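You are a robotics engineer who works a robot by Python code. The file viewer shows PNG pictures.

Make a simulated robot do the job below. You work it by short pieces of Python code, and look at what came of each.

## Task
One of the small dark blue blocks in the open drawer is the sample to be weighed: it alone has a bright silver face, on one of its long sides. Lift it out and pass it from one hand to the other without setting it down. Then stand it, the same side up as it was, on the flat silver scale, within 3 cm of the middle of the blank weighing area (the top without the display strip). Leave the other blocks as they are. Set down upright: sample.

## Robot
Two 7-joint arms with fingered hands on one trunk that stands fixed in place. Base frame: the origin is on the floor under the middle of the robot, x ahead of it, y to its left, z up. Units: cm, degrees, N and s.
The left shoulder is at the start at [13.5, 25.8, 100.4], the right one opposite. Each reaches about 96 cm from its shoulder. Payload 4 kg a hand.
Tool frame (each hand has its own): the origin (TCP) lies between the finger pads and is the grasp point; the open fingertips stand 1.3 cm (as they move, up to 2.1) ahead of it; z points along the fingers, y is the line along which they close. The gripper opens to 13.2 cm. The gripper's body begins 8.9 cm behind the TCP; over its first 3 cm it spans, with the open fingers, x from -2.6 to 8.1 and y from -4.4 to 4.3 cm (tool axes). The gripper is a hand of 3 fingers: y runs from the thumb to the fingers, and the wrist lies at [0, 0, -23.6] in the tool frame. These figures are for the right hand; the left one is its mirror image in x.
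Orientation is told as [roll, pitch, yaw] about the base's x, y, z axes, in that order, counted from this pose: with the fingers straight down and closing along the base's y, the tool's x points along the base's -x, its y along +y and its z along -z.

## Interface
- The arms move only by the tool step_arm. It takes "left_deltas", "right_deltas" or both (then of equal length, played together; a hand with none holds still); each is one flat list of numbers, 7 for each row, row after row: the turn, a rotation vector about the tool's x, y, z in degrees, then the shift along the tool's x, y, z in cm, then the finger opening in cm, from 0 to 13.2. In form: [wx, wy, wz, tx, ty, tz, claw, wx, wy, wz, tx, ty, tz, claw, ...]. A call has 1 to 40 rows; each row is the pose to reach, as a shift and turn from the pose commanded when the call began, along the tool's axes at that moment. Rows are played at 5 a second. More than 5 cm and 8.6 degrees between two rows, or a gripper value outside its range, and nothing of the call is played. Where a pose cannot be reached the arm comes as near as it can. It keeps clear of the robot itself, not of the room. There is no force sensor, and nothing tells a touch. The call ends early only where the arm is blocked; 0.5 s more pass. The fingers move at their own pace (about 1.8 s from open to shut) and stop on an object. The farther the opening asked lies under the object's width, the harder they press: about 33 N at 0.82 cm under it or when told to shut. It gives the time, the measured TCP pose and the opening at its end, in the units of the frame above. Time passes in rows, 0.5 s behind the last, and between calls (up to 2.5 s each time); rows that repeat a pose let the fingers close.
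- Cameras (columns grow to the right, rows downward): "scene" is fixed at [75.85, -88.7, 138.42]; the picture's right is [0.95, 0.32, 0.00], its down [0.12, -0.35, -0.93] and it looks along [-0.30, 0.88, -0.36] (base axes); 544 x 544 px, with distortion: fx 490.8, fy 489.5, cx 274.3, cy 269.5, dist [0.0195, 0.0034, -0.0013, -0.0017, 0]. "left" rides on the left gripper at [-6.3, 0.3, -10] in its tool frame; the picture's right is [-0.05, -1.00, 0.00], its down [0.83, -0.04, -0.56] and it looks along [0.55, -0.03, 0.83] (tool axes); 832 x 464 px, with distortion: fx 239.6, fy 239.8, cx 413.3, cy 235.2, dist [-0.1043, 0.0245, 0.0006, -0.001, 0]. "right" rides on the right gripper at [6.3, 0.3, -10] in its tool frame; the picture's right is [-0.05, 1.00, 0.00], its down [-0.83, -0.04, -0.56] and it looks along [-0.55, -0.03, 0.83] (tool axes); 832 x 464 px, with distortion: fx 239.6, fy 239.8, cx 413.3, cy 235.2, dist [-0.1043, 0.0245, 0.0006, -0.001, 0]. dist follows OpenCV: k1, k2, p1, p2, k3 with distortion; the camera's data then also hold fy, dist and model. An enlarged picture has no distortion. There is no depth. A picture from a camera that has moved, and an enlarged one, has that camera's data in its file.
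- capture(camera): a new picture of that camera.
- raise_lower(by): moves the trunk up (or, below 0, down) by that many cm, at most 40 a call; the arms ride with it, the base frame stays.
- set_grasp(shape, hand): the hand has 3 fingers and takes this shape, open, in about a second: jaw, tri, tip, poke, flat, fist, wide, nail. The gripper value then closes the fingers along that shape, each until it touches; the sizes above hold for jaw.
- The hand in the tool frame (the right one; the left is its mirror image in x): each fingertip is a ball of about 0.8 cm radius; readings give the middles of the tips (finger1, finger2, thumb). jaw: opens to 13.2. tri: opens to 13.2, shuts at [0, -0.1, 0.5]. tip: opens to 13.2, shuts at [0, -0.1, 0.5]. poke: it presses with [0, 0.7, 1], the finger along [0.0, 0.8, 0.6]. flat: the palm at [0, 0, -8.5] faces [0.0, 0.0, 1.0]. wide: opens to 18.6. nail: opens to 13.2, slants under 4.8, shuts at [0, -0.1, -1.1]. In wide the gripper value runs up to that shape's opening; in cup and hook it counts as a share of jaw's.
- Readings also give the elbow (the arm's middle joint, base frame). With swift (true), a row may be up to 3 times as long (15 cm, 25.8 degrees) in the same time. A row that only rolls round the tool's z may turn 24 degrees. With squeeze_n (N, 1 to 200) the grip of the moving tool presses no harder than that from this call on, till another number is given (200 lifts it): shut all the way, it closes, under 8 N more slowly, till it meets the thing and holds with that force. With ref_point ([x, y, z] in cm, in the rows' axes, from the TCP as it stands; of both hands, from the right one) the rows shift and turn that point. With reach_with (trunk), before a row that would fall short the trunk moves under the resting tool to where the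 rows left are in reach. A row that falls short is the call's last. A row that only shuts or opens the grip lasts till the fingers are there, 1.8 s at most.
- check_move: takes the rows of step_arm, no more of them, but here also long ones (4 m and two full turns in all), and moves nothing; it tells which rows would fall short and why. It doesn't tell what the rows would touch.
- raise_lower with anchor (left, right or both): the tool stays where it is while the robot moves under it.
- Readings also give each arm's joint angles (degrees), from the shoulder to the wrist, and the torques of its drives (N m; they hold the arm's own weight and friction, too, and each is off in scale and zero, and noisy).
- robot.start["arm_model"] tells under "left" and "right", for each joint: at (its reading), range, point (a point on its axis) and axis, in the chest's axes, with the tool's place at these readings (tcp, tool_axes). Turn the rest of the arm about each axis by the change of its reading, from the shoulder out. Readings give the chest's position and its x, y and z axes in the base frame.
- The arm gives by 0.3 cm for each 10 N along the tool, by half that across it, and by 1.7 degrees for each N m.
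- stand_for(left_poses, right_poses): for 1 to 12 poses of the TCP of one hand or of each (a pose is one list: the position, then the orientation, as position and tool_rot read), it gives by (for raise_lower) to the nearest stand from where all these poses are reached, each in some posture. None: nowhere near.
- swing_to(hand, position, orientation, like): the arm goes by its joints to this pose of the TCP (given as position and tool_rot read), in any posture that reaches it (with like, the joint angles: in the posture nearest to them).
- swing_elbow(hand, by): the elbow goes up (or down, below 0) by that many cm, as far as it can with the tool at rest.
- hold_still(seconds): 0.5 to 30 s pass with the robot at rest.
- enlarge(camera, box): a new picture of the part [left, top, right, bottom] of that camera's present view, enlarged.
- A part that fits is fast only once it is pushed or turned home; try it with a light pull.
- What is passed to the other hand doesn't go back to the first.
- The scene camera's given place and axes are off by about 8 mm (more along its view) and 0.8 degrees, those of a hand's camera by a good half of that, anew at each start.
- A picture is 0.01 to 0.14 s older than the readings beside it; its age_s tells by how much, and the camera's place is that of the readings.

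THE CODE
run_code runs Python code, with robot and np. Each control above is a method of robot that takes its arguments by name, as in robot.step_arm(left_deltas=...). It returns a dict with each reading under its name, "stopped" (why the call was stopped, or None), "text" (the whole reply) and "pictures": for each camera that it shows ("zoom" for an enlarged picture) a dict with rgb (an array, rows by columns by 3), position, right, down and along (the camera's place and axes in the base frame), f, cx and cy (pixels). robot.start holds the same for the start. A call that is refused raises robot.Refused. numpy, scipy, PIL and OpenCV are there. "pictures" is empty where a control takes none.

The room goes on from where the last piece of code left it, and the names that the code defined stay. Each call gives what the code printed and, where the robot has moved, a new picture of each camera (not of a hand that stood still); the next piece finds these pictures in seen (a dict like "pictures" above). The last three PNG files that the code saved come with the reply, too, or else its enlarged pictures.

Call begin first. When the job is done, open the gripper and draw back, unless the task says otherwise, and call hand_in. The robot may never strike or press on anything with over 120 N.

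Request:
begin()

```text
The code runs in /workdir/runs/start0.
time: 0.0
left_position: [52.47, 13.82, 119.93]
left_tool_rot: [0.1, 0.0, 0.0]
left_opening: 13.17
left_shape: jaw
left_fingertips: [[-1.19, 7.39, 0.45], [1.12, 7.4, 0.54], [-0.02, -7.48, 0.43]]
left_joint angles: [171.1, 30.7, -107.8, 74.9, -45.5, 115.3, -43.5]
left_joint torques: [14.09, -2.11, 5.83, -5.42, 0.71, -0.13, -0.14]
left_elbow: [30.11, 40.69, 125.86]
right_position: [46.79, -41.82, 114.03]
right_tool_rot: [-0.1, 0.1, 0.1]
right_opening: 13.19
right_shape: jaw
right_fingertips: [[1.25, 7.36, 0.49], [-1.21, 7.41, 0.5], [-0.01, -7.5, 0.42]]
right_joint angles: [36.3, 130.1, 11.7, 91.6, -47.3, 110.4, 99.1]
right_joint torques: [6.99, 12.76, 7.44, -4.55, 0.85, 0.14, -0.05]
right_elbow: [11.05, -51.42, 123.04]
trunk travel left (down, up): [-7.0, 39.2]
chest position: [12.18, 0.01, 102.0]
chest axes: [[0.9166, 0.0004, -0.3997], [0.0, 1.0, 0.001], [0.3997, -0.0009, 0.9166]]
at 0 s; pictures: scene, right, left
```

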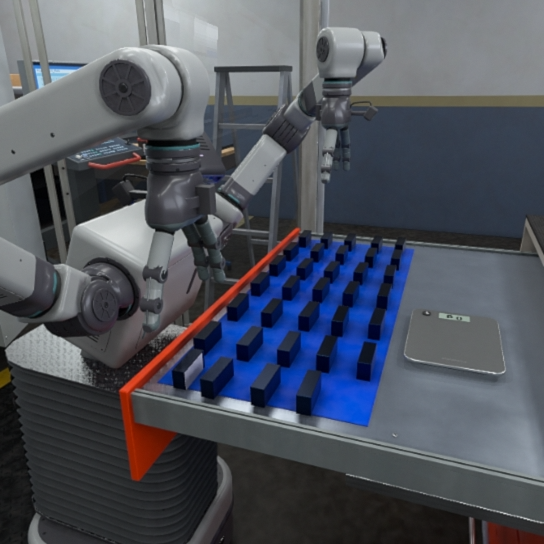

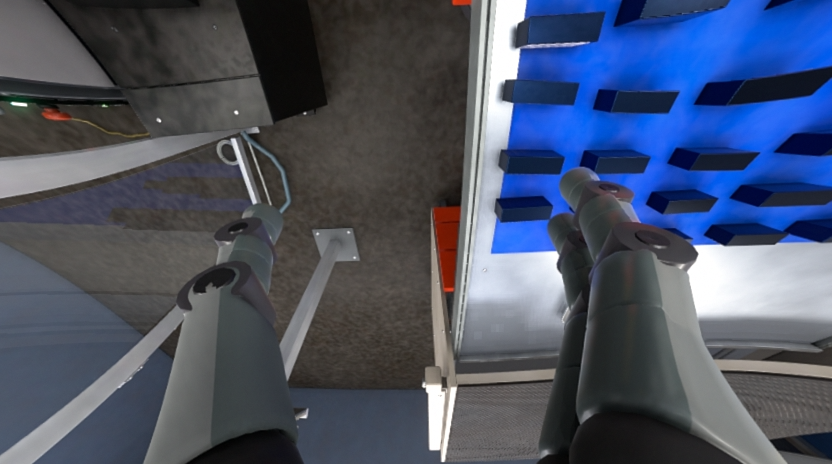

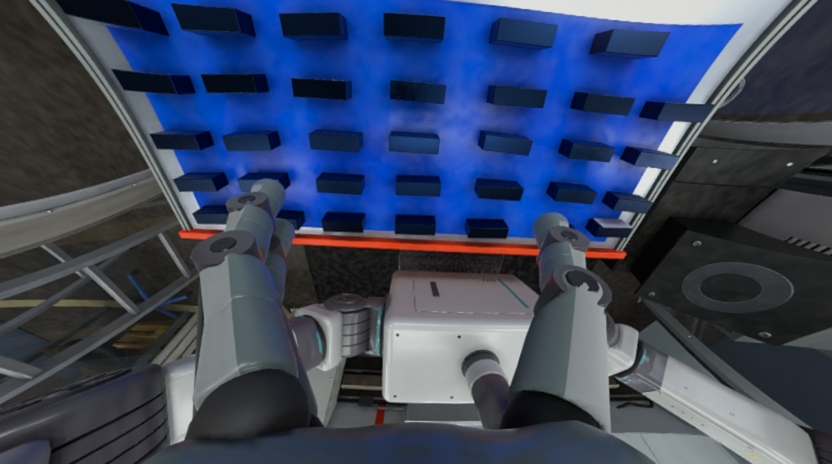

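```python
print(robot.start.keys())
print(robot.start['arm_model'])
for k,v in robot.start['pictures'].items():
    print(k,{a:b for a,b in v.items() if a!='rgb'})
from PIL import Image
z=robot.enlarge(camera='scene',box=[150,310,260,420]); Image.fromarray(z['pictures']['zoom']['rgb']).save('a.png')
print(z['text'])
z=robot.enlarge(camera='scene',box=[390,280,520,410]); Image.fromarray(z['pictures']['zoom']['rgb']).save('b.png')
z=robot.enlarge(camera='right',box=[480,0,680,130]); Image.fromarray(z['pictures']['zoom']['rgb']).save('c.png')
```

```text
dict_keys(['stopped', 'text', 'time', 'left_position', 'left_tool_rot', 'left_opening', 'left_shape', 'left_fingertips', 'left_joint angles', 'left_joint torques', 'left_elbow', 'right_position', 'right_tool_rot', 'right_opening', 'right_shape', 'right_fingertips', 'right_joint angles', 'right_joint torques', 'right_elbow', 'trunk travel left (down, up)', 'chest position', 'chest axes', 'pictures', 'arm_model'])
{'left': {'at': [171.07, 30.71, -107.79, 74.87, -45.49, 115.33, -43.48], 'range': [[-66.0, 170.0], [-23.0, 147.0], [-147.0, 147.0], [2.0, 144.0], [-164.0, 164.0], [-115.0, 115.0], [-172.0, 172.0]], 'point': [[1.95, 18.56, -0.75], [1.95, 25.91, -0.75], [3.12, 31.12, 7.92], [7.02, 40.7, 29.56], [11.65, 35.11, 39.52], [17.12, 14.01, 53.95], [19.43, 14.01, 48.96]], 'axis': [[-0.0004, -1.0, 0.0009], [-0.991, 0.0005, 0.1337], [-0.1152, -0.5114, -0.8516], [0.9228, 0.2621, -0.2822], [-0.3849, 0.6565, -0.6488], [0.6578, 0.6882, 0.3061], [-0.4205, -0.0016, 0.9073]], 'slides': [False, False, False, False, False, False, False], 'tcp': [27.05, 14.04, 32.51], 'tool_axes': [[-0.9073, -0.0002, -0.4205], [-0.0008, 1.0, 0.0014], [0.4205, 0.0016, -0.9073]]}, 'right': {'at': [36.27, 130.06, 11.67, 91.61, -47.26, 110.43, 99.14], 'range':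 [[-66.0, 170.0], [-23.0, 147.0], [-147.0, 147.0], [2.0, 144.0], [-164.0, 164.0], [-115.0, 115.0], [-172.0, 172.0]], 'point': [[1.93, -18.37, -0.72], [1.93, -25.72, -0.71], [-2.07, -33.51, 4.5], [-9.24, -51.28, 18.92], [-2.15, -51.87, 28.99], [14.46, -41.59, 46.36], [16.77, -41.61, 41.37]], 'axis': [[-0.0004, -1.0, 0.0009], [-0.7932, -0.0002, -0.609], [-0.3923, -0.7647, 0.5112], [-0.6166, 0.631, 0.4708], [0.6933, 0.152, 0.7044], [-0.1446, 0.987, -0.0707], [0.4195, -0.0035, -0.9077]], 'slides': [False, False, False, False, False, False, False], 'tcp': [24.38, -41.67, 24.91], 'tool_axes': [[-0.9077, -0.0022, -0.4195], [-0.0005, 1.0, -0.0041], [0.4195, -0.0035, -0.9077]]}}
scene {'position': array([ 75.85, -88.7 , 138.42]), 'right': array([0.9467, 0.3221, 0.    ]), 'down': array([ 0.1176, -0.3455, -0.931 ]), 'along': array([-0.2999,  0.8814, -0.365 ]), 'f': 490.8, 'cx': 274.3, 'cy': 269.5, 'fy': 489.5, 'dist': array([ 0.0195,  0.0034, -0.0013, -0.0017,  0.    ]), 'model': 'radial', 'age_s': 0.072}
right {'position': array([ 40.56, -41.52, 124.09]), 'right': array([ 0.0495,  0.9988, -0.0022]), 'down': array([ 0.8308, -0.04  ,  0.5552]), 'along': array([ 0.5544, -0.0293, -0.8317]), 'f': 239.6, 'cx': 413.3, 'cy': 235.2, 'fy': 239.8, 'dist': array([-0.1043,  0.0245,  0.0006, -0.001 ,  0.    ]), 'model': 'radial', 'age_s': 0.028}
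left {'position': array([ 58.88,  14.11, 129.97]), 'right': array([ 0.0526, -0.9986, -0.0049]), 'down': array([-0.8311, -0.0465,  0.5541]), 'along': array([-0.5536, -0.0251, -0.8324]), 'f': 239.6, 'cx': 413.3, 'cy': 235.2, 'fy': 239.8, 'dist': array([-0.1043,  0.0245,  0.0006, -0.001 ,  0.    ]), 'model': 'radial', 'age_s': 0.03}
4.94 times; it has an f, cx and cy of its own
at 0 s; pictures: a.png, b.png, c.png
```

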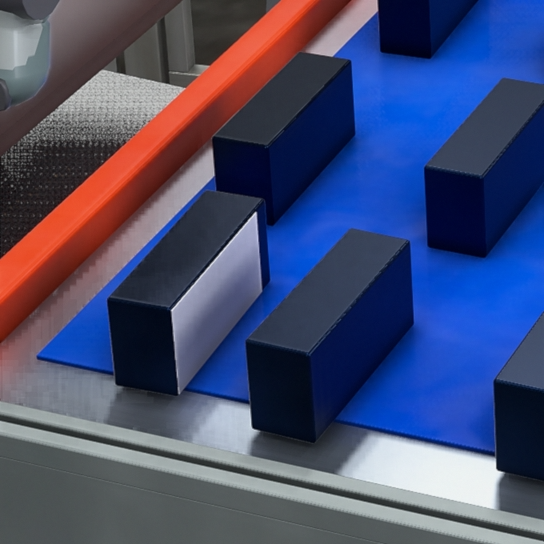

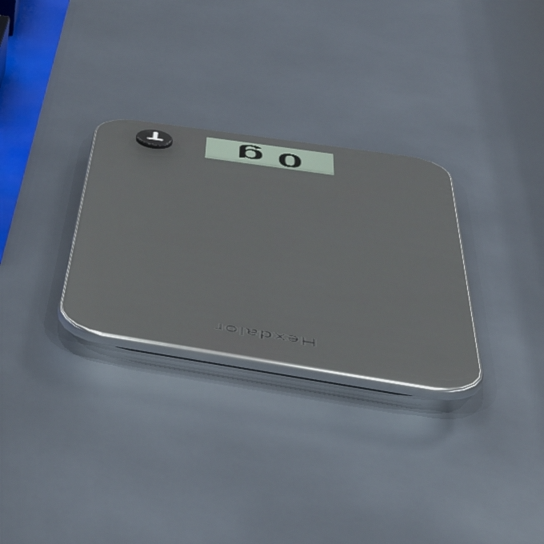

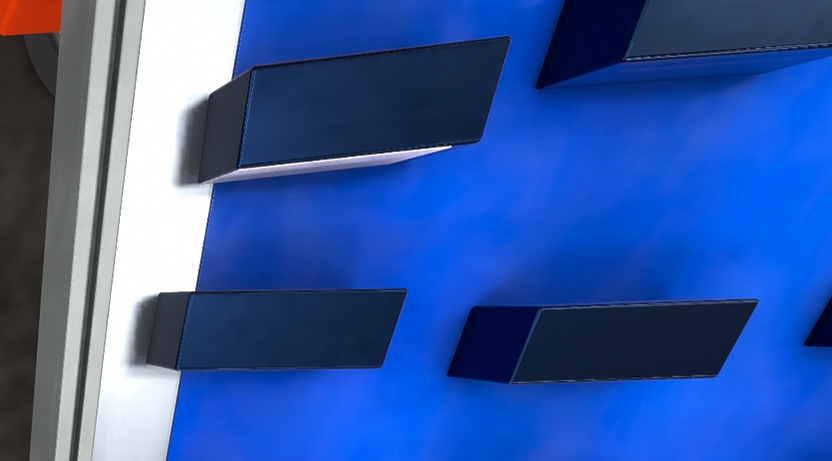

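```python
import cv2
from scipy.spatial.transform import Rotation as Rot
np.set_printoptions(precision=2,suppress=True,linewidth=150)
def ray(p,uv):
    u,v=uv
    fy=p.get('fy',p['f'])
    if p.get('dist') is not None and np.any(p['dist']):
        K=np.array([[p['f'],0,p['cx']],[0,fy,p['cy']],[0,0,1.]])
        x,y=cv2.undistortPointsIter(np.array([[[u,v]]],float),K,np.array(p['dist'],float),None,None,(3,100,1e-9))[0,0]
    else:
        x,y=(u-p['cx'])/p['f'],(v-p['cy'])/fy
    d=np.array(p['along'])+x*np.array(p['right'])+y*np.array(p['down'])
    return np.array(p['position'],float),d/np.linalg.norm(d)
def tri(*rs):
    A=np.zeros((3,3));b=np.zeros(3)
    for o,d in rs:
        M=np.eye(3)-np.outer(d,d);A+=M;b+=M@o
    X=np.linalg.solve(A,b)
    return X,[round(float(np.linalg.norm(np.cross(X-o,d))),2) for o,d in rs]
def onz(p,uv,z):
    o,d=ray(p,uv);return o+d*(z-o[2])/d[2]
def proj(p,X):
    X=np.atleast_2d(X)-np.array(p['position'])
    c=np.stack([X@p['right'],X@p['down'],X@p['along']],1)
    K=np.array([[p['f'],0,p['cx']],[0,p.get('fy',p['f']),p['cy']],[0,0,1.]])
    dist=np.array(p['dist'],float) if p.get('dist') is not None else np.zeros(5)
    return cv2.projectPoints(c,np.zeros(3),np.zeros(3),K,dist)[0][:,0]
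def zoom(cam,box,name=None):
    p=robot.enlarge(camera=cam,box=box)['pictures']['zoom']
    if name: Image.fromarray(p['rgb']).save(name)
    return p
za=zoom('scene',[150,310,260,420]); zb=zoom('scene',[390,280,520,410]); zc=zoom('right',[480,0,680,130])
print({a:b for a,b in zc.items() if a!='rgb'})
# sample top corners
S=[(108,298),(171,307),(264,199),(205,191)]
C=[(252,68),(239,167),(481,142),(510,37)]
for s,c in zip(S,C): print(tri(ray(za,s),ray(zc,c)))
print('bottom',tri(ray(za,(178,395)),ray(zc,(198,183))),tri(ray(za,(115,385)),ray(zc,(208,95))))
S=[(246,340),(310,352),(410,240),(351,229)]
C=[(190,292),(177,370),(381,367),(407,289)]
for s,c in zip(S,C): print(tri(ray(za,s),ray(zc,c)))
zl=zoom('left',[560,170,680,270],'l.png')
```

```text
{'position': array([ 40.56, -41.52, 124.09]), 'right': array([ 0.05,  1.  , -0.  ]), 'down': array([ 0.83, -0.04,  0.56]), 'along': array([ 0.55, -0.03, -0.83]), 'f': 705.0, 'cx': -129.2, 'cy': 779.5, 'age_s': 0.028}
(array([ 35.77, -28.2 ,  92.44]), [1.32, 1.32])
(array([ 38.14, -27.98,  92.36]), [1.27, 1.27])
(array([ 37.56, -19.37,  91.46]), [1.08, 1.08])
(array([ 35.06, -19.51,  91.45]), [1.17, 1.17])
bottom (array([ 38.18, -28.07,  88.91]), [1.28, 1.28]) (array([ 35.78, -28.26,  88.99]), [1.33, 1.33])
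(array([ 41.55, -28.95,  92.33]), [1.2, 1.2])
(array([ 43.99, -28.98,  92.38]), [1.13, 1.13])
(array([ 44.16, -20.63,  91.68]), [0.96, 0.96])
(array([ 41.66, -20.43,  91.54]), [1.03, 1.03])
at 0 s; pictures: l.png
```

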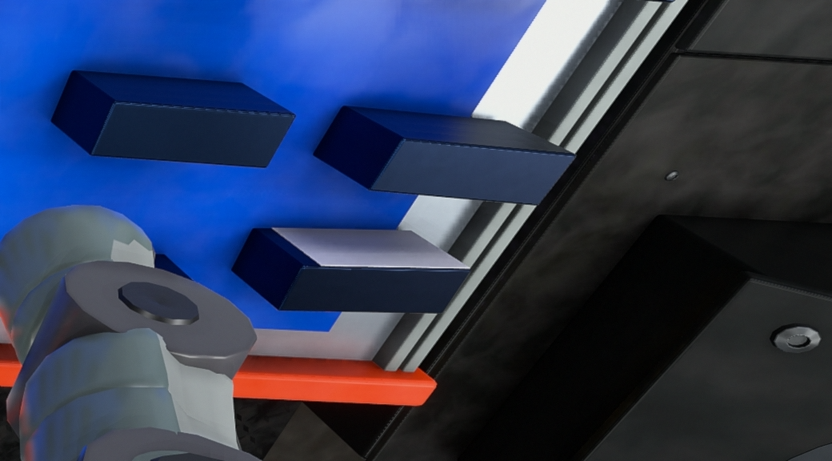

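```python
S=[(108,298),(171,307),(264,199),(205,191)]
C=[(252,68),(239,167),(481,142),(510,37)]
L=[(443,313),(470,268),(301,266),(279,311)]
for s,c,l in zip(S,C,L): print(tri(ray(zl,l),ray(zc,c)),tri(ray(zl,l),ray(za,s)))
S=[(246,340),(310,352),(410,240),(351,229)]
C=[(190,292),(177,370),(381,367),(407,289)]
L=[(539,205),(575,153),(402,139),(370,190)]
for s,c,l in zip(S,C,L): print(tri(ray(zl,l),ray(zc,c)),tri(ray(zl,l),ray(za,s)))
for uv in [(95,120),(452,165),(482,395),(58,325)]: print(onz(zb,uv,89))
```

```text
(array([ 35.62, -29.68,  93.5 ]), [0.72, 0.72]) (array([ 37.25, -28.79,  93.85]), [0.54, 0.54])
(array([ 37.95, -29.48,  93.42]), [0.72, 0.72]) (array([ 39.52, -28.62,  93.83]), [0.51, 0.51])
(array([ 37.74, -21.96,  93.64]), [0.72, 0.72]) (array([ 39.29, -21.39,  93.85]), [0.56, 0.56])
(array([ 35.39, -22.18,  93.7 ]), [0.75, 0.75]) (array([ 37.02, -21.56,  93.87]), [0.58, 0.58])
(array([ 41.22, -30.37,  93.44]), [0.63, 0.63]) (array([ 42.68, -29.55,  93.85]), [0.58, 0.58])
(array([ 43.61, -30.32,  93.37]), [0.59, 0.59]) (array([ 44.96, -29.53,  93.84]), [0.55, 0.55])
(array([ 43.88, -22.85,  93.6 ]), [0.61, 0.61]) (array([ 45.27, -22.34,  93.88]), [0.63, 0.63])
(array([ 41.55, -22.84,  93.63]), [0.67, 0.67]) (array([ 43.03, -22.29,  93.88]), [0.62, 0.62])
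[73.13 17.45 89.  ]
[91.23 17.94 89.  ]
[90.75 -4.77 89.  ]
[73.11 -4.84 89.  ]
at 0 s; pictures: none, as the robot has not moved
```

```python
R0=np.diag([-1.,1,-1])
def RM(rpy): return Rot.from_euler('xyz',rpy,degrees=True).as_matrix()@R0
def RPY(R): return Rot.from_matrix(R@R0.T).as_euler('xyz',degrees=True)
st=dict(robot.start)
grip={'left':13.2,'right':13.2}
def upd(r):
    for k,v in r.items():
        if k not in('pictures',): st[k]=v
    if r.get('stopped'): print('STOPPED',r['stopped'])
    return r
def pose(h): return np.array(st[h+'_position'],float),RM(st[h+'_tool_rot'])
def rows(h,p,R,g=None,step=2.5,ang=6,n=None,hold=0):
    p0,Rc=pose(h)
    if p is None:p=p0
    if R is None:R=Rc
    t=Rc.T@(np.array(p,float)-p0); w=Rot.from_matrix(Rc.T@R).as_rotvec(degrees=True)
    if n is None: n=int(max(1,np.ceil(np.linalg.norm(t)/step),np.ceil(np.linalg.norm(w)/ang)))
    g=grip[h] if g is None else g
    out=[]
    for i in list(range(1,n+1))+[n]*hold:
        out+=list(w*i/n)+list(t*i/n)+[g]
    return [float(x) for x in out]
def show(h):
    print(h,st[h+'_position'],st[h+'_tool_rot'],'open',st[h+'_opening'],'q',st[h+'_joint angles'],'elb',st[h+'_elbow'])
def move(h,p=None,R=None,g=None,step=2.5,ang=6,hold=0,**kw):
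    r=upd(robot.step_arm(**{h+'_deltas':rows(h,p,R,g,step,ang,hold=hold)},**kw))
    if g is not None: grip[h]=g
    show(h); return r
def chk(h,p,R):
    print(robot.check_move(**{h+'_deltas':rows(h,p,R,step=4,ang=8)})['text'])
def Rx(a): return Rot.from_euler('x',a,degrees=True).as_matrix()
def Ry(a): return Rot.from_euler('y',a,degrees=True).as_matrix()
def Rz(a): return Rot.from_euler('z',a,degrees=True).as_matrix()
RD=RM([0,0,-90])
print(RD, Rx(45)@RD)
chk('right',[37,-27,108],RD)
chk('right',[37,-30,104],Rx(45)@RD)
chk('right',[37,-27.5,92],Rx(45)@RD)
chk('left',[50,5,112],Rx(-45)@RD)
chk('left',[82,7,93],Rx(-45)@RD)
```

```text
[[-0.  1.  0.]
 [ 1.  0.  0.]
 [ 0.  0. -1.]] [[-0.    1.    0.  ]
 [ 0.71  0.    0.71]
 [ 0.71  0.   -0.71]]
right hand would fall short: row 10, 11, 12 (row 10: joint 2, 7 at its end (1 is at the shoulder); short by 1.4 cm and 7.0 degrees; another posture of the arm reaches the last pose; with reach_with the robot looks for a place from which the rows are in reach)
right fingertips at the last pose, as now bent (base frame): [[44.3, -25.8, 107.4], [44.3, -28.2, 107.4], [29.4, -27.0, 107.4]]
every row is in reach
right fingertips at the last pose, as now bent (base frame): [[44.3, -28.8, 104.4], [44.3, -30.5, 102.7], [29.4, -29.7, 103.6]]
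every row is in reach
right fingertips at the last pose, as now bent (base frame): [[44.3, -26.3, 92.4], [44.3, -28.0, 90.7], [29.4, -27.2, 91.6]]
every row is in reach
left fingertips at the last pose, as now bent (base frame): [[57.2, 4.0, 112.4], [57.2, 5.7, 110.7], [42.3, 4.9, 111.5]]
every row is in reach
left fingertips at the last pose, as now bent (base frame): [[89.3, 6.0, 93.4], [89.3, 7.7, 91.7], [74.4, 6.9, 92.6]]
at 0 s; pictures: scene
```

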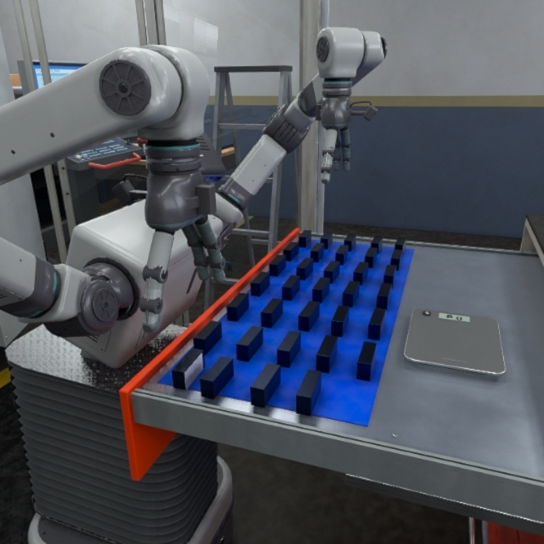

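```python
views=[]
def snap(h,name=None):
    r=robot.capture(camera=h); p=r['pictures'][h]
    v=dict(p); v['hand']=h; v['tp'],v['tR']=pose(h); views.append(v)
    if name: Image.fromarray(p['rgb']).save(name)
    return v
snap('right'); snap('left')
move('right',[40,-36,110],Rx(15)@RM([0,0,-30])); robot.hold_still(seconds=0.5); snap('right','v1.png')
move('right',[39,-33,108],Rx(30)@RM([0,0,-60])); robot.hold_still(seconds=0.5); snap('right','v2.png')
move('right',[37,-33,106],Rx(45)@RD); robot.hold_still(seconds=0.5); snap('right')
```

```text
right [40.12, -35.98, 109.88] [13.0, 7.5, -29.1] open 13.19 q [57.1, 123.9, -4.7, 109.4, -35.7, 104.0, 138.4] elb [5.21, -54.01, 117.57]
right [38.84, -32.99, 107.98] [16.5, 25.4, -56.3] open 13.19 q [66.5, 130.2, -22.6, 117.1, -22.2, 93.6, 160.8] elb [0.95, -52.71, 117.49]
right [36.98, -33.15, 106.0] [-0.2, 45.1, -90.2] open 13.19 q [68.5, 142.0, -41.1, 123.5, -8.0, 89.6, 172.4] elb [-3.33, -48.44, 119.67]
at 7 s; pictures: scene, right, v1.png, v2.png
```

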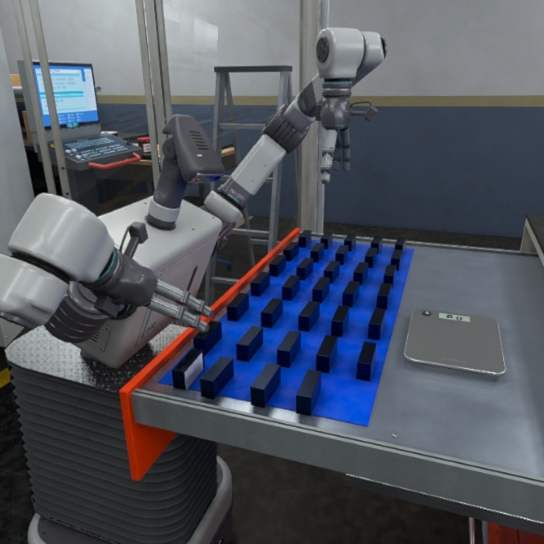

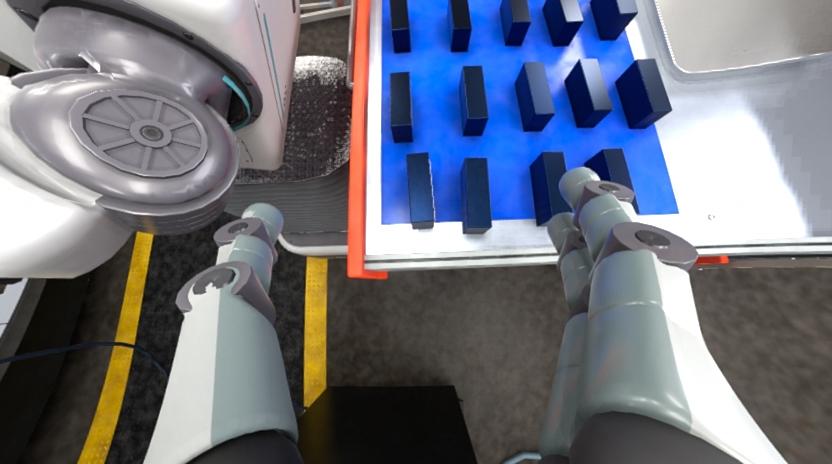

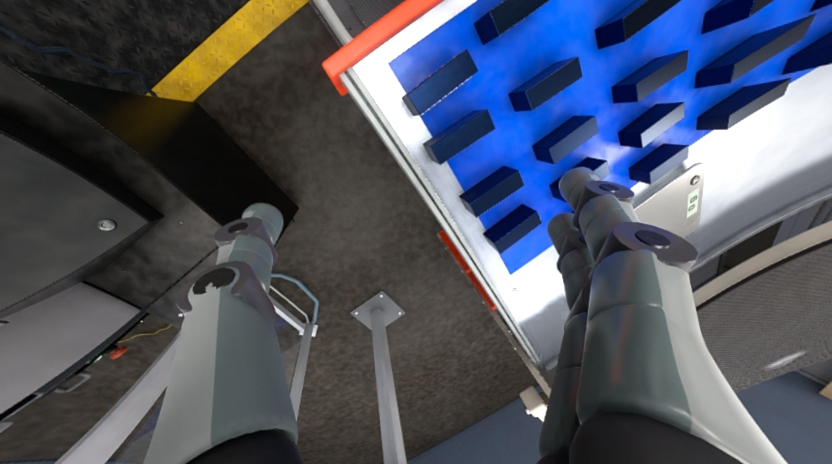

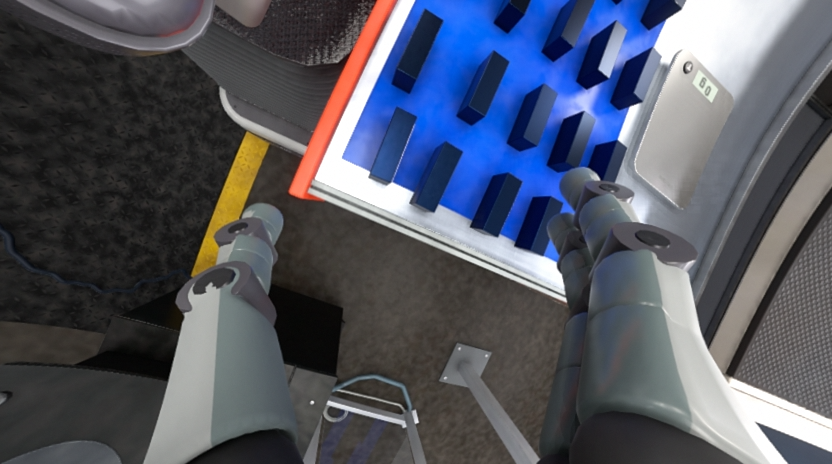

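```python
def crop(v,box,name,s=6):
    im=Image.fromarray(v['rgb']).crop(box); im=im.resize((im.width*s,im.height*s),Image.BICUBIC)
    a=np.array(im).astype(float)/255; a=(a**0.7*255).astype(np.uint8)
    Image.fromarray(a).save(name)
def unc(box,uv,s=6): return (box[0]+(uv[0]+0.5)/s-0.5, box[1]+(uv[1]+0.5)/s-0.5)
B2=(370,30,530,190);B3=(330,90,490,250)
crop(views[2],B2,'a.png',5);crop(views[3],B3,'b.png',5)
z4=zoom('right',[330,130,590,290],'c.png')
```

```text
at 7 s; pictures: a.png, b.png, c.png
```

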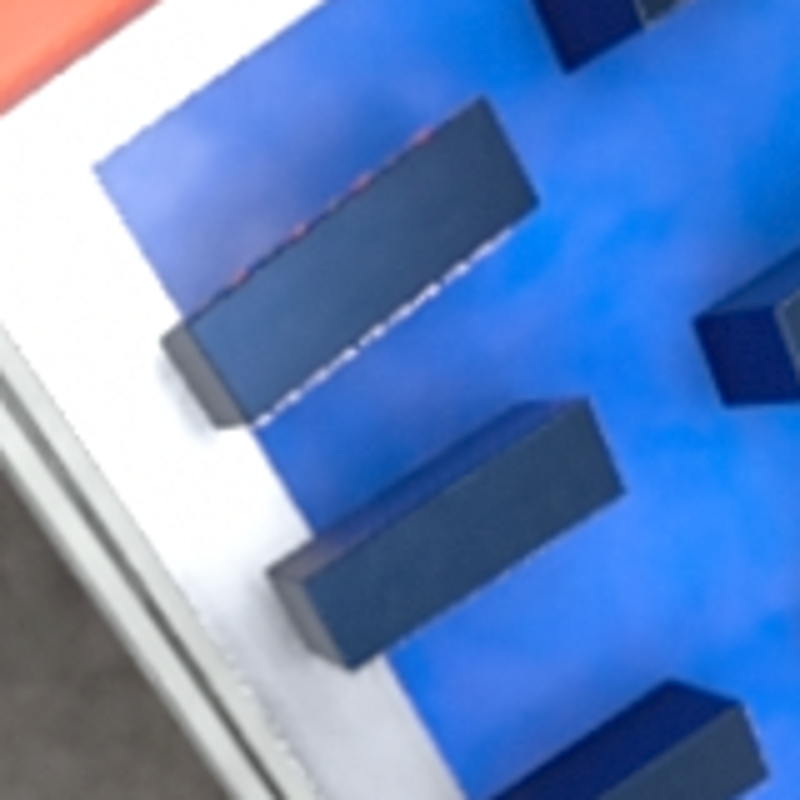

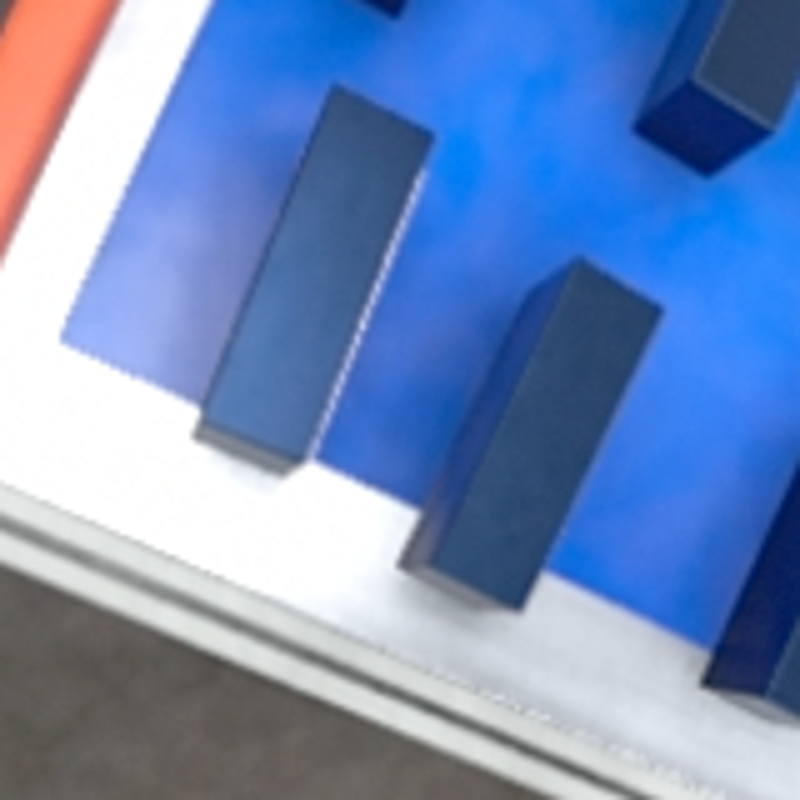

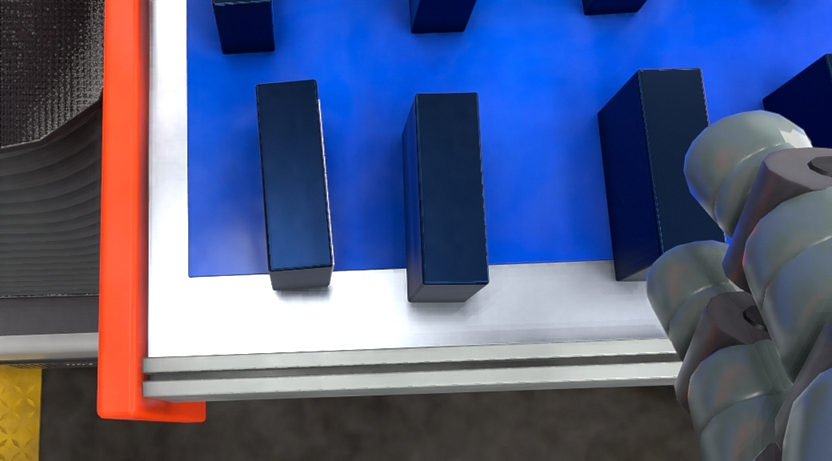

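```python
from scipy.optimize import least_squares
obs=[] # (cam, pic, name, uv, sigma_px_native)
def add(cam,p,d,sig=0.5,f=None):
    for k,uv in d.items(): obs.append((cam,p,k,f(uv) if f else uv,sig))
add('scene',za,dict(s0=(108,298),s1=(171,307),s2=(264,199),s3=(205,191),sb0=(115,385),sb1=(178,395),n0=(246,340),n1=(310,352),n2=(410,240),n3=(351,229),m0=(37,357),nb0=(252,429),nb1=(315,442)),0.4)
add('right',zc,dict(s0=(252,68),s1=(239,167),s2=(481,142),s3=(510,37),sb0=(208,95),sb1=(198,183),n0=(190,292),n1=(177,370),n2=(381,367),n3=(407,289),nb0=(158,293),nb1=(146,364)),0.4)
add('left',zl,dict(s0=(443,313),s1=(470,268),s2=(301,266),s3=(279,311),n0=(539,205),n1=(575,153),n2=(402,139),n3=(370,190),m0=(330,331)),0.4)
add('right',views[2],dict(s0=(186,321),s1=(249,424),s2=(540,203),s3=(482,95),sb0=(160,341),sb1=(216,430),n0=(303,581),n1=(351,671),n2=(626,491),n3=(586,397),m0=(94,168),nb0=(266,572)),0.5,lambda uv:unc(B2,uv,5))
add('right',views[3],dict(s0=(201,422),s1=(304,461),s2=(436,133),s3=(336,84),sb0=(193,438),sb1=(287,474),n0=(423,566),n1=(521,610),n2=(665,311),n3=(581,256),m0=(61,340),nb0=(398,567)),0.5,lambda uv:unc(B3,uv,5))
add('right',z4,dict(s0=(270,271),s1=(333,266),s2=(316,80),s3=(256,85),sb0=(273,290),sb1=(329,287),n0=(423,285),n1=(489,283),n2=(477,93),n3=(415,94),m0=(189,276),nb0=(408,301),nb1=(465,301)),0.4)
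add('right',views[0],dict(screw=(485,269.5),m1=(492,253)),0.8)
add('right',views[2],dict(screw=(515,289.5),m1=(510.5,274)),0.8)
add('right',views[4],dict(screw=(711.5,217),m1=(678.5,213.5)),0.8)
add('scene',robot.start['pictures']['scene'],dict(screw=(394.5,435.5),m1=(368,426)),0.8)
cal={c:np.zeros(6) for c in('scene','left','right')}
def axes(p): 
    A=np.array([p['right'],p['down'],p['along']],float).T
    U,_,Vt=np.linalg.svd(A); return U@Vt
def fix(cam,p,c=None):
    c=cal[cam] if c is None else c
    A=axes(p); A2=A@Rot.from_rotvec(c[3:],degrees=True).as_matrix()
    q={k:v for k,v in p.items()}; q['position']=np.array(p['position'])+A@c[:3]
    q['right'],q['down'],q['along']=A2.T; return q
def BA(verbose=True):
    names=sorted({o[2] for o in obs}); names=[n for n in names if sum(o[2]==n for o in obs)>=2]
    O=[o for o in obs if o[2] in names]
    X0=[tri(*[ray(fix(o[0],o[1]),o[3]) for o in O if o[2]==n])[0] for n in names]
    cams=['scene','left','right']; sp={'scene':[.6]*2+[1]+[.5]*3,'left':[.35]*3+[.3]*3,'right':[.35]*3+[.3]*3}
    nat={'scene':490.8,'left':239.6,'right':239.6}
    def res(x):
        r=[]
        C={c:x[6*i:6*i+6] for i,c in enumerate(cams)}; X=x[18:].reshape(-1,3)
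        cache={}
        for cam,p,n,uv,s in O:
            if id(p) not in cache: cache[id(p)]=fix(cam,p,C[cam])
            r+=list((proj(cache[id(p)],X[names.index(n)])[0]-uv)*nat[cam]/p['f']/s)
        for c in cams: r+=list(C[c]/sp[c])
        return np.array(r)
    s=least_squares(res,np.concatenate([cal[c] for c in cams]+X0),loss='soft_l1',f_scale=2)
    for i,c in enumerate(cams): cal[c]=s.x[6*i:6*i+6]
    P=dict(zip(names,s.x[18:].reshape(-1,3)))
    if verbose:
        print('rms',np.sqrt(np.mean(res(s.x)**2)),cal)
        for n in names: print(n,P[n])
        rr=res(s.x)[:2*len(O)].reshape(-1,2)
        for o,e in zip(O,rr):
            if np.linalg.norm(e)>3: print('big',o[0],o[2],o[3],e)
    return P
P=BA()
```

```text
rms 0.7862321214160506 {'scene': array([-0.93,  0.69, -1.13,  0.16, -0.45, -0.03]), 'left': array([-0.14, -0.06, -0.18,  0.12, -0.03,  0.12]), 'right': array([-0.06,  0.26,  1.5 , -0.37, -0.19, -0.16])}
m0 [ 32.73 -29.18  89.61]
m1 [ 68.75 -29.16  89.74]
n0 [ 41.82 -30.74  93.17]
n1 [ 44.17 -30.76  93.16]
n2 [ 44.44 -23.35  93.18]
n3 [ 42.13 -23.28  93.19]
nb0 [ 41.86 -30.69  89.72]
nb1 [ 44.2  -30.79  89.79]
s0 [ 36.29 -29.98  93.14]
s1 [ 38.58 -29.86  93.12]
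s2 [ 38.33 -22.39  93.12]
s3 [ 36.   -22.54  93.16]
sb0 [ 36.28 -29.96  89.68]
sb1 [ 38.61 -29.88  89.74]
screw [ 72.77 -29.83  89.73]
at 7 s; pictures: none, as the robot has not moved
```

```python
def tips(h):
    p,R=pose(h); return np.array(st[h+'_fingertips'])@R.T+p
v=fix('right',views[4]); print(proj(v,tips('right')))
move('right',g=4.4,hold=1); print(st['right_fingertips'])
zs=zoom('scene',[105,360,195,450],'a.png')
zs2=zoom('scene',[70,230,230,390],'b.png')
```

```text
[[582.43 185.4 ]
 [567.16 232.01]
 [259.38 224.44]]
right [37.01, -33.17, 106.01] [-0.1, 45.0, -90.2] open 4.43 q [68.5, 141.9, -41.0, 123.4, -8.1, 89.7, 172.4] elb [-3.33, -48.44, 119.67]
[[1.15, 2.89, 0.49], [-1.18, 2.94, 0.5], [-0.02, -3.05, 0.35]]
at 9 s; pictures: scene, right, a.png, b.png
```

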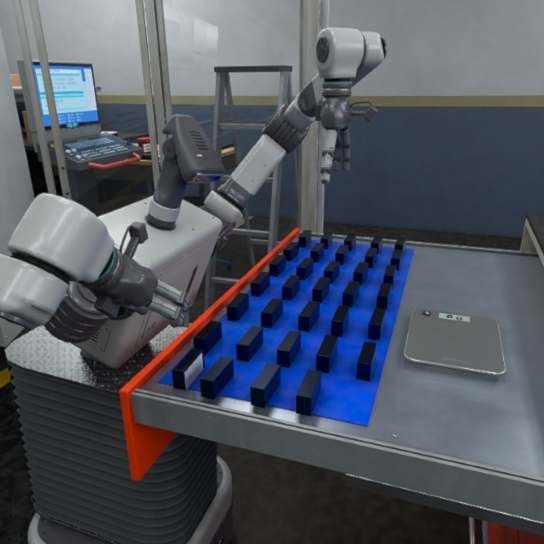

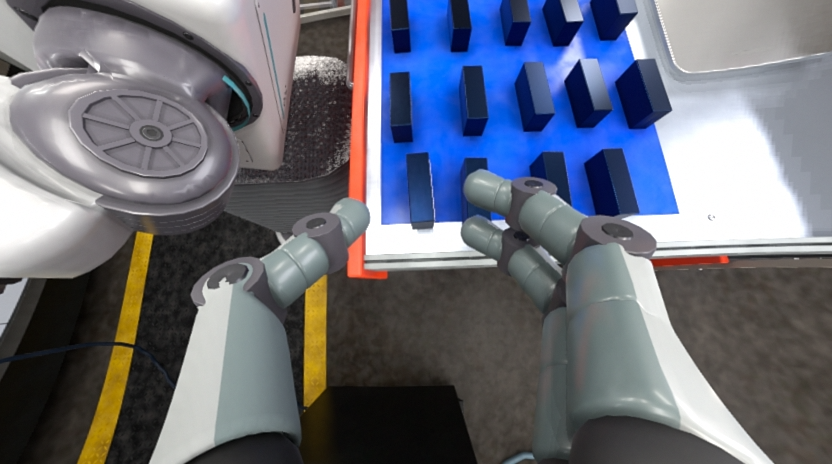

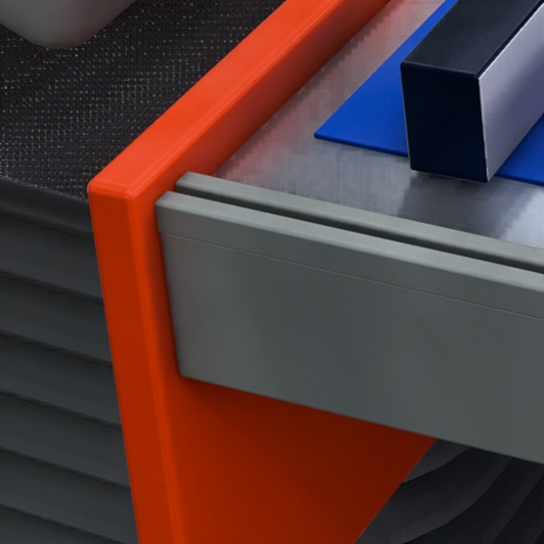

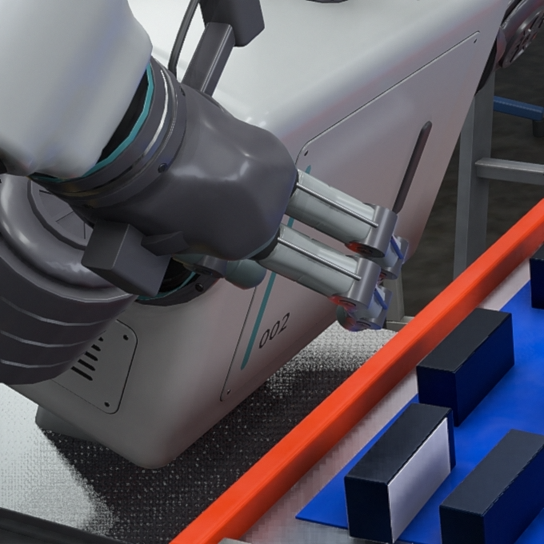

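```python
v=fix('right',snap('right'))
def intool(v,uv,x):
    o,d=ray(v,uv); o=v['tR'].T@(o-v['tp']); d=v['tR'].T@d
    return o+d*(x-o[0])/d[0]
for n,uv,xs in [('f1 dist',(535,186),(2.1,2.3)),('f1 mid',(617,232),(2.3,2.5)),('th dist',(316,224),(0.9,1.1)),('th mid',(228,275),(1.1,1.3)),('f1 tip',(481,187),(1.2,)),('th tip',(351,216),(0,)),('f2 tip',(477,231),(-1.2,))]:
    print(n,[intool(v,uv,x) for x in xs])
print(proj(v,tips('right')))
a=fix('scene',zs);b=fix('right',z4)
for s,c in [((89,190),(98,416)),((135,194),(140,419)),((157,202),(145,398)),((188,172),(146,359))]:
    print(tri(ray(a,s),ray(b,c)))
zoom('right',[400,130,700,350],'a.png')
```

```text
f1 dist [array([ 2.1 ,  4.14, -1.39]), array([ 2.3 ,  3.89, -1.85])]
f1 mid [array([ 2.3 ,  4.72, -4.6 ]), array([ 2.5 ,  4.42, -4.89])]
th dist [array([ 0.9 , -3.79, -1.33]), array([ 1.1 , -3.61, -1.67])]
th mid [array([ 1.1 , -5.35, -4.29]), array([ 1.3 , -5.09, -4.51])]
f1 tip [array([1.2 , 2.85, 0.75])]
th tip [array([ 0.  , -3.08,  0.8 ])]
f2 tip [array([-1.2 ,  2.94,  0.92])]
[[483.26 190.48]
 [478.94 235.49]
 [349.64 221.26]]
(array([ 29.29, -34.92,  90.71]), [0.07, 0.07])
(array([ 31.  , -35.13,  91.11]), [0.02, 0.02])
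(array([ 31.  , -34.28,  90.28]), [0.03, 0.03])
(array([ 30.98, -32.72,  90.21]), [0.02, 0.02])
at 9 s; pictures: a.png
```

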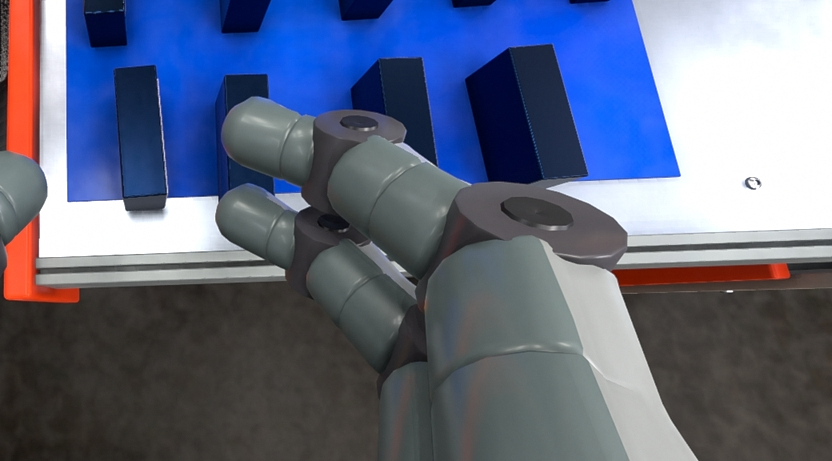

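```python
RU=RM([0,0,90])
move('right',[39,-33,106],Rx(35)@RM([0,0,-30]),ang=8)
move('right',[39,-32,105],Rx(30)@RM([0,0,30]),ang=8)
RA=Rz(2.0)@Rx(30)@RU
move('right',[37.5,-30,102],RA,ang=8,hold=1)
print(tips('right'))
snap('right')
z5=zoom('right',[290,150,550,330],'a.png')
```

```text
right [38.82, -32.84, 105.96] [31.2, 17.0, -25.1] open 4.43 q [72.6, 123.1, -29.1, 118.7, -24.7, 92.9, 133.8] elb [1.98, -55.36, 113.82]
right [39.16, -32.01, 105.07] [26.3, -14.1, 26.7] open 4.43 q [79.8, 107.6, -25.3, 118.9, -36.7, 99.2, 89.7] elb [7.78, -58.73, 107.39]
right [37.48, -29.79, 101.92] [-0.5, -30.5, 92.2] open 4.43 q [91.5, 107.6, -38.5, 125.8, -38.2, 95.8, 29.7] elb [6.33, -58.75, 105.42]
[[ 34.5  -30.65 100.87]
 [ 34.47 -28.62 102.06]
 [ 40.52 -29.49 101.65]]
at 17 s; pictures: scene, right, a.png
```

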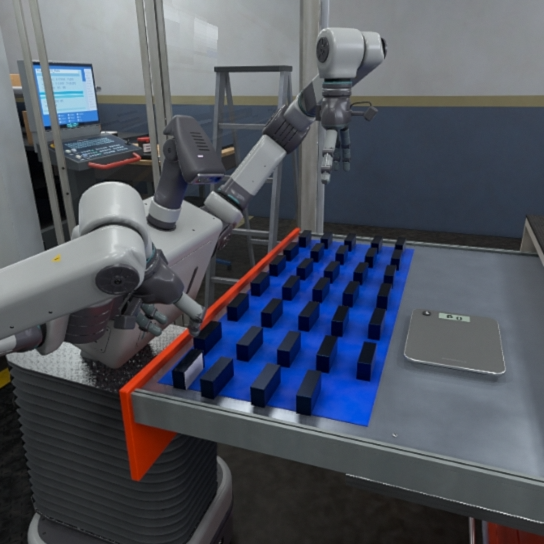

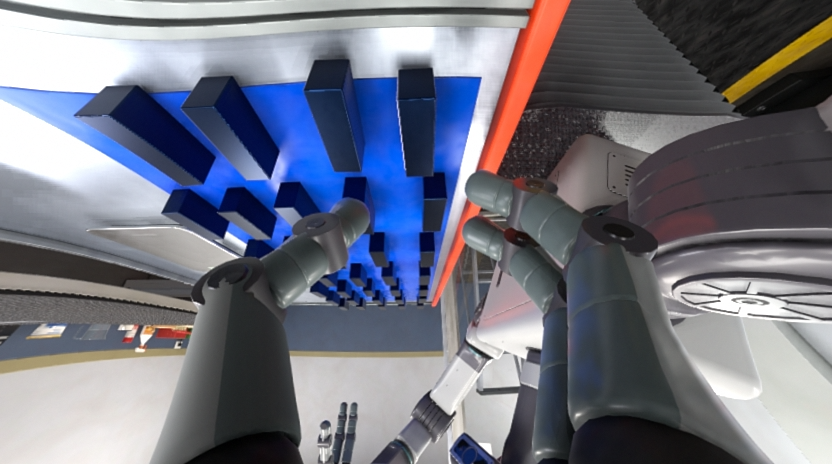

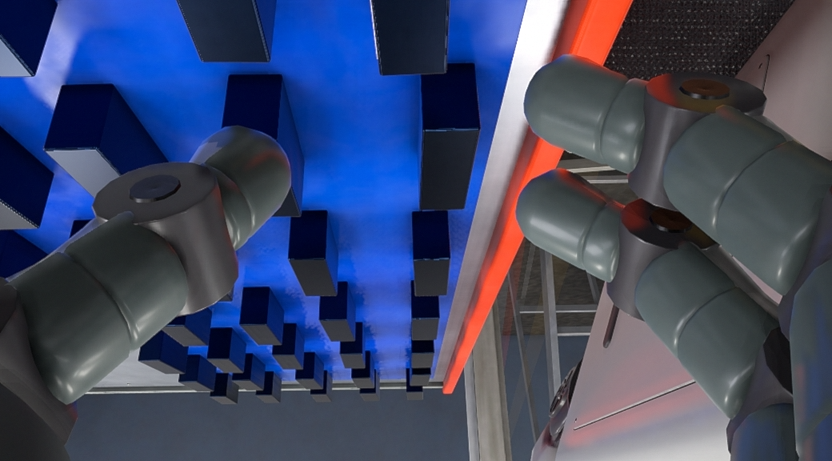

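```python
z6=zoom('right',[280,45,520,185],'a.png')
f=fix('right',z6)
for n in P: print(n,proj(f,P[n]))
```

```text
m0 [[657.29 106.86]]
m1 [[-886.14  144.98]]
n0 [[224.91 140.08]]
n1 [[101.91 141.74]]
n2 [[214.38 409.61]]
n3 [[295.67 410.  ]]
nb0 [[244.51  42.88]]
nb1 [[132.4   41.81]]
s0 [[513.13 172.33]]
s1 [[399.4  180.49]]
s2 [[429.93 426.11]]
s3 [[508.15 422.16]]
sb0 [[505.85  74.31]]
sb1 [[401.27  82.31]]
screw [[-1113.93   117.91]]
at 17 s; pictures: a.png
```

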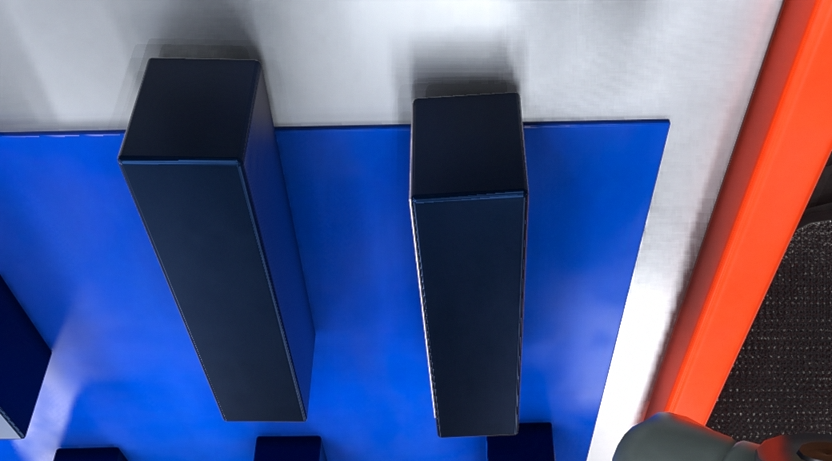

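```python
add('right',z6,dict(s0=(528,192),s1=(412,200),s2=(438,437),s3=(518,435),sb0=(519,93),sb1=(414,99),n0=(243,161),n1=(118,161),n2=(223,421),n3=(307,421),m0=(669,120),nb0=(260,60),nb1=(149,58)),0.4)
P=BA()
print(proj(fix('right',z5),tips('right')))
```

```text
rms 0.8914909939944842 {'scene': array([-1.06,  0.46, -1.35,  0.21, -0.44,  0.06]), 'left': array([-0.05,  0.11, -0.34,  0.05, -0.03,  0.24]), 'right': array([-0.29,  0.22,  1.18, -0.45, -0.01,  0.11])}
m0 [ 32.55 -29.24  89.9 ]
m1 [ 68.63 -29.33  90.1 ]
n0 [ 41.66 -30.8   93.52]
n1 [ 44.02 -30.84  93.5 ]
n2 [ 44.32 -23.44  93.52]
n3 [ 41.99 -23.35  93.51]
nb0 [ 41.7  -30.75  90.02]
nb1 [ 44.04 -30.86  90.07]
s0 [ 36.14 -30.04  93.5 ]
s1 [ 38.44 -29.91  93.48]
s2 [ 38.2  -22.46  93.47]
s3 [ 35.87 -22.61  93.53]
sb0 [ 36.12 -30.    90.02]
sb1 [ 38.45 -29.92  90.04]
screw [ 72.65 -30.02  90.1 ]
big right n0 (414.2, 202.8) [ 3.27 -0.03]
[[575.49 103.13]
 [559.07 212.88]
 [248.52 181.05]]
at 17 s; pictures: none, as the robot has not moved
```

```python
GA=np.array([37.18,-28.4,92.5])
move('right',GA+[0,0,3.6],RA,g=3.5,step=1.5,hold=2)
print(tips('right'))
z7=zoom('right',[310,110,530,260],'a.png')
f=fix('right',z7)
for n in ['s0','s1','s2','s3','n0','n3']: print(n,proj(f,P[n]))
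print(proj(f,tips('right')))
zoom('scene',[150,300,260,410],'b.png');
```

```text
right [37.14, -28.76, 96.2] [0.1, -30.0, 91.9] open 3.48 q [90.5, 113.5, -47.1, 132.8, -41.1, 87.3, 24.0] elb [3.81, -57.89, 106.72]
[[ 34.5  -29.68  95.22]
 [ 34.59 -27.54  96.39]
 [ 39.78 -28.48  95.84]]
s0 [[468.09 139.44]]
s1 [[315.55 149.04]]
s2 [[357.78 371.67]]
s3 [[452.38 368.46]]
n0 [[ 78.66 110.14]]
n3 [[195.14 360.86]]
[[588.24 243.94]
 [562.1  382.29]
 [236.26 334.07]]
at 18 s; pictures: scene, right, a.png, b.png
```

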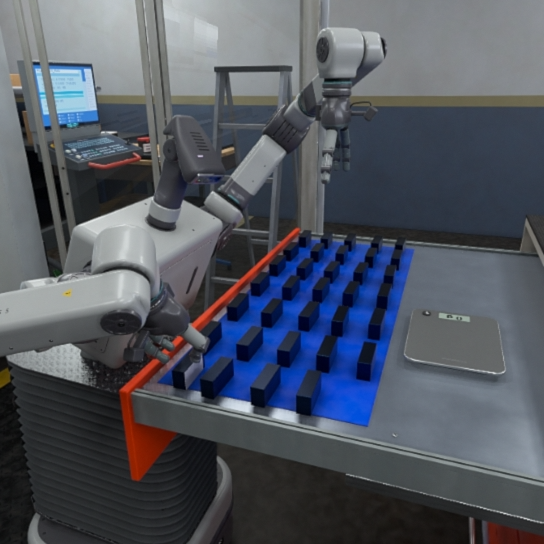

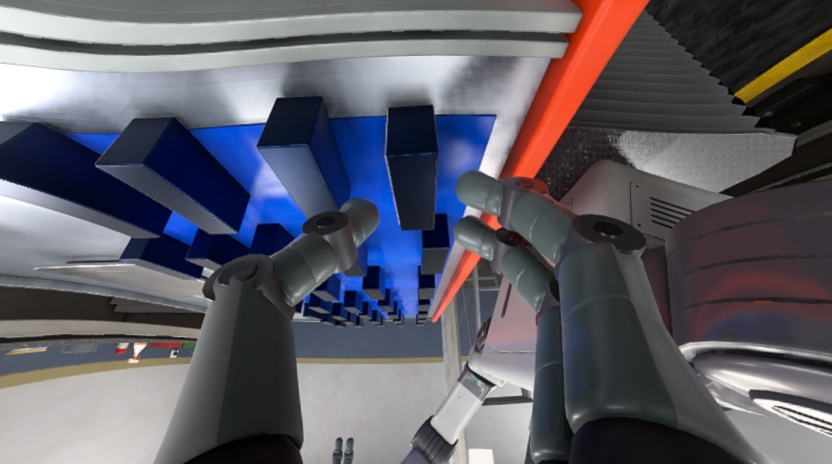

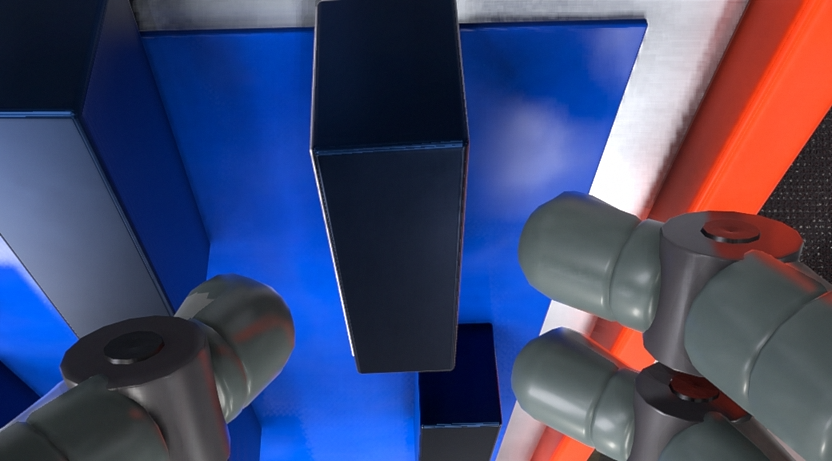

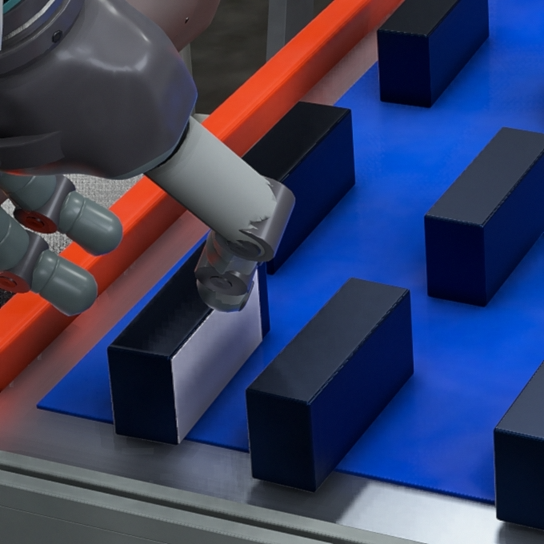

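```python
move('right',GA+[0,0,1.6],RA,step=0.8,hold=1)
move('right',GA,RA,step=0.6,hold=1)
print(tips('right'))
z7=zoom('right',[290,130,530,280],'a.png')
zoom('scene',[150,310,260,420],'b.png');
```

```text
right [37.42, -28.15, 94.09] [0.1, -30.0, 91.9] open 3.48 q [90.8, 114.1, -50.8, 134.8, -43.2, 84.4, 23.0] elb [3.41, -57.77, 106.95]
right [36.85, -28.37, 92.39] [0.1, -29.9, 92.0] open 3.48 q [90.5, 116.4, -53.8, 136.2, -44.1, 82.3, 20.3] elb [2.53, -56.94, 107.01]
[[ 34.21 -29.29  91.41]
 [ 34.23 -27.2   92.58]
 [ 39.49 -28.08  92.03]]
at 20 s; pictures: scene, right, a.png, b.png
```

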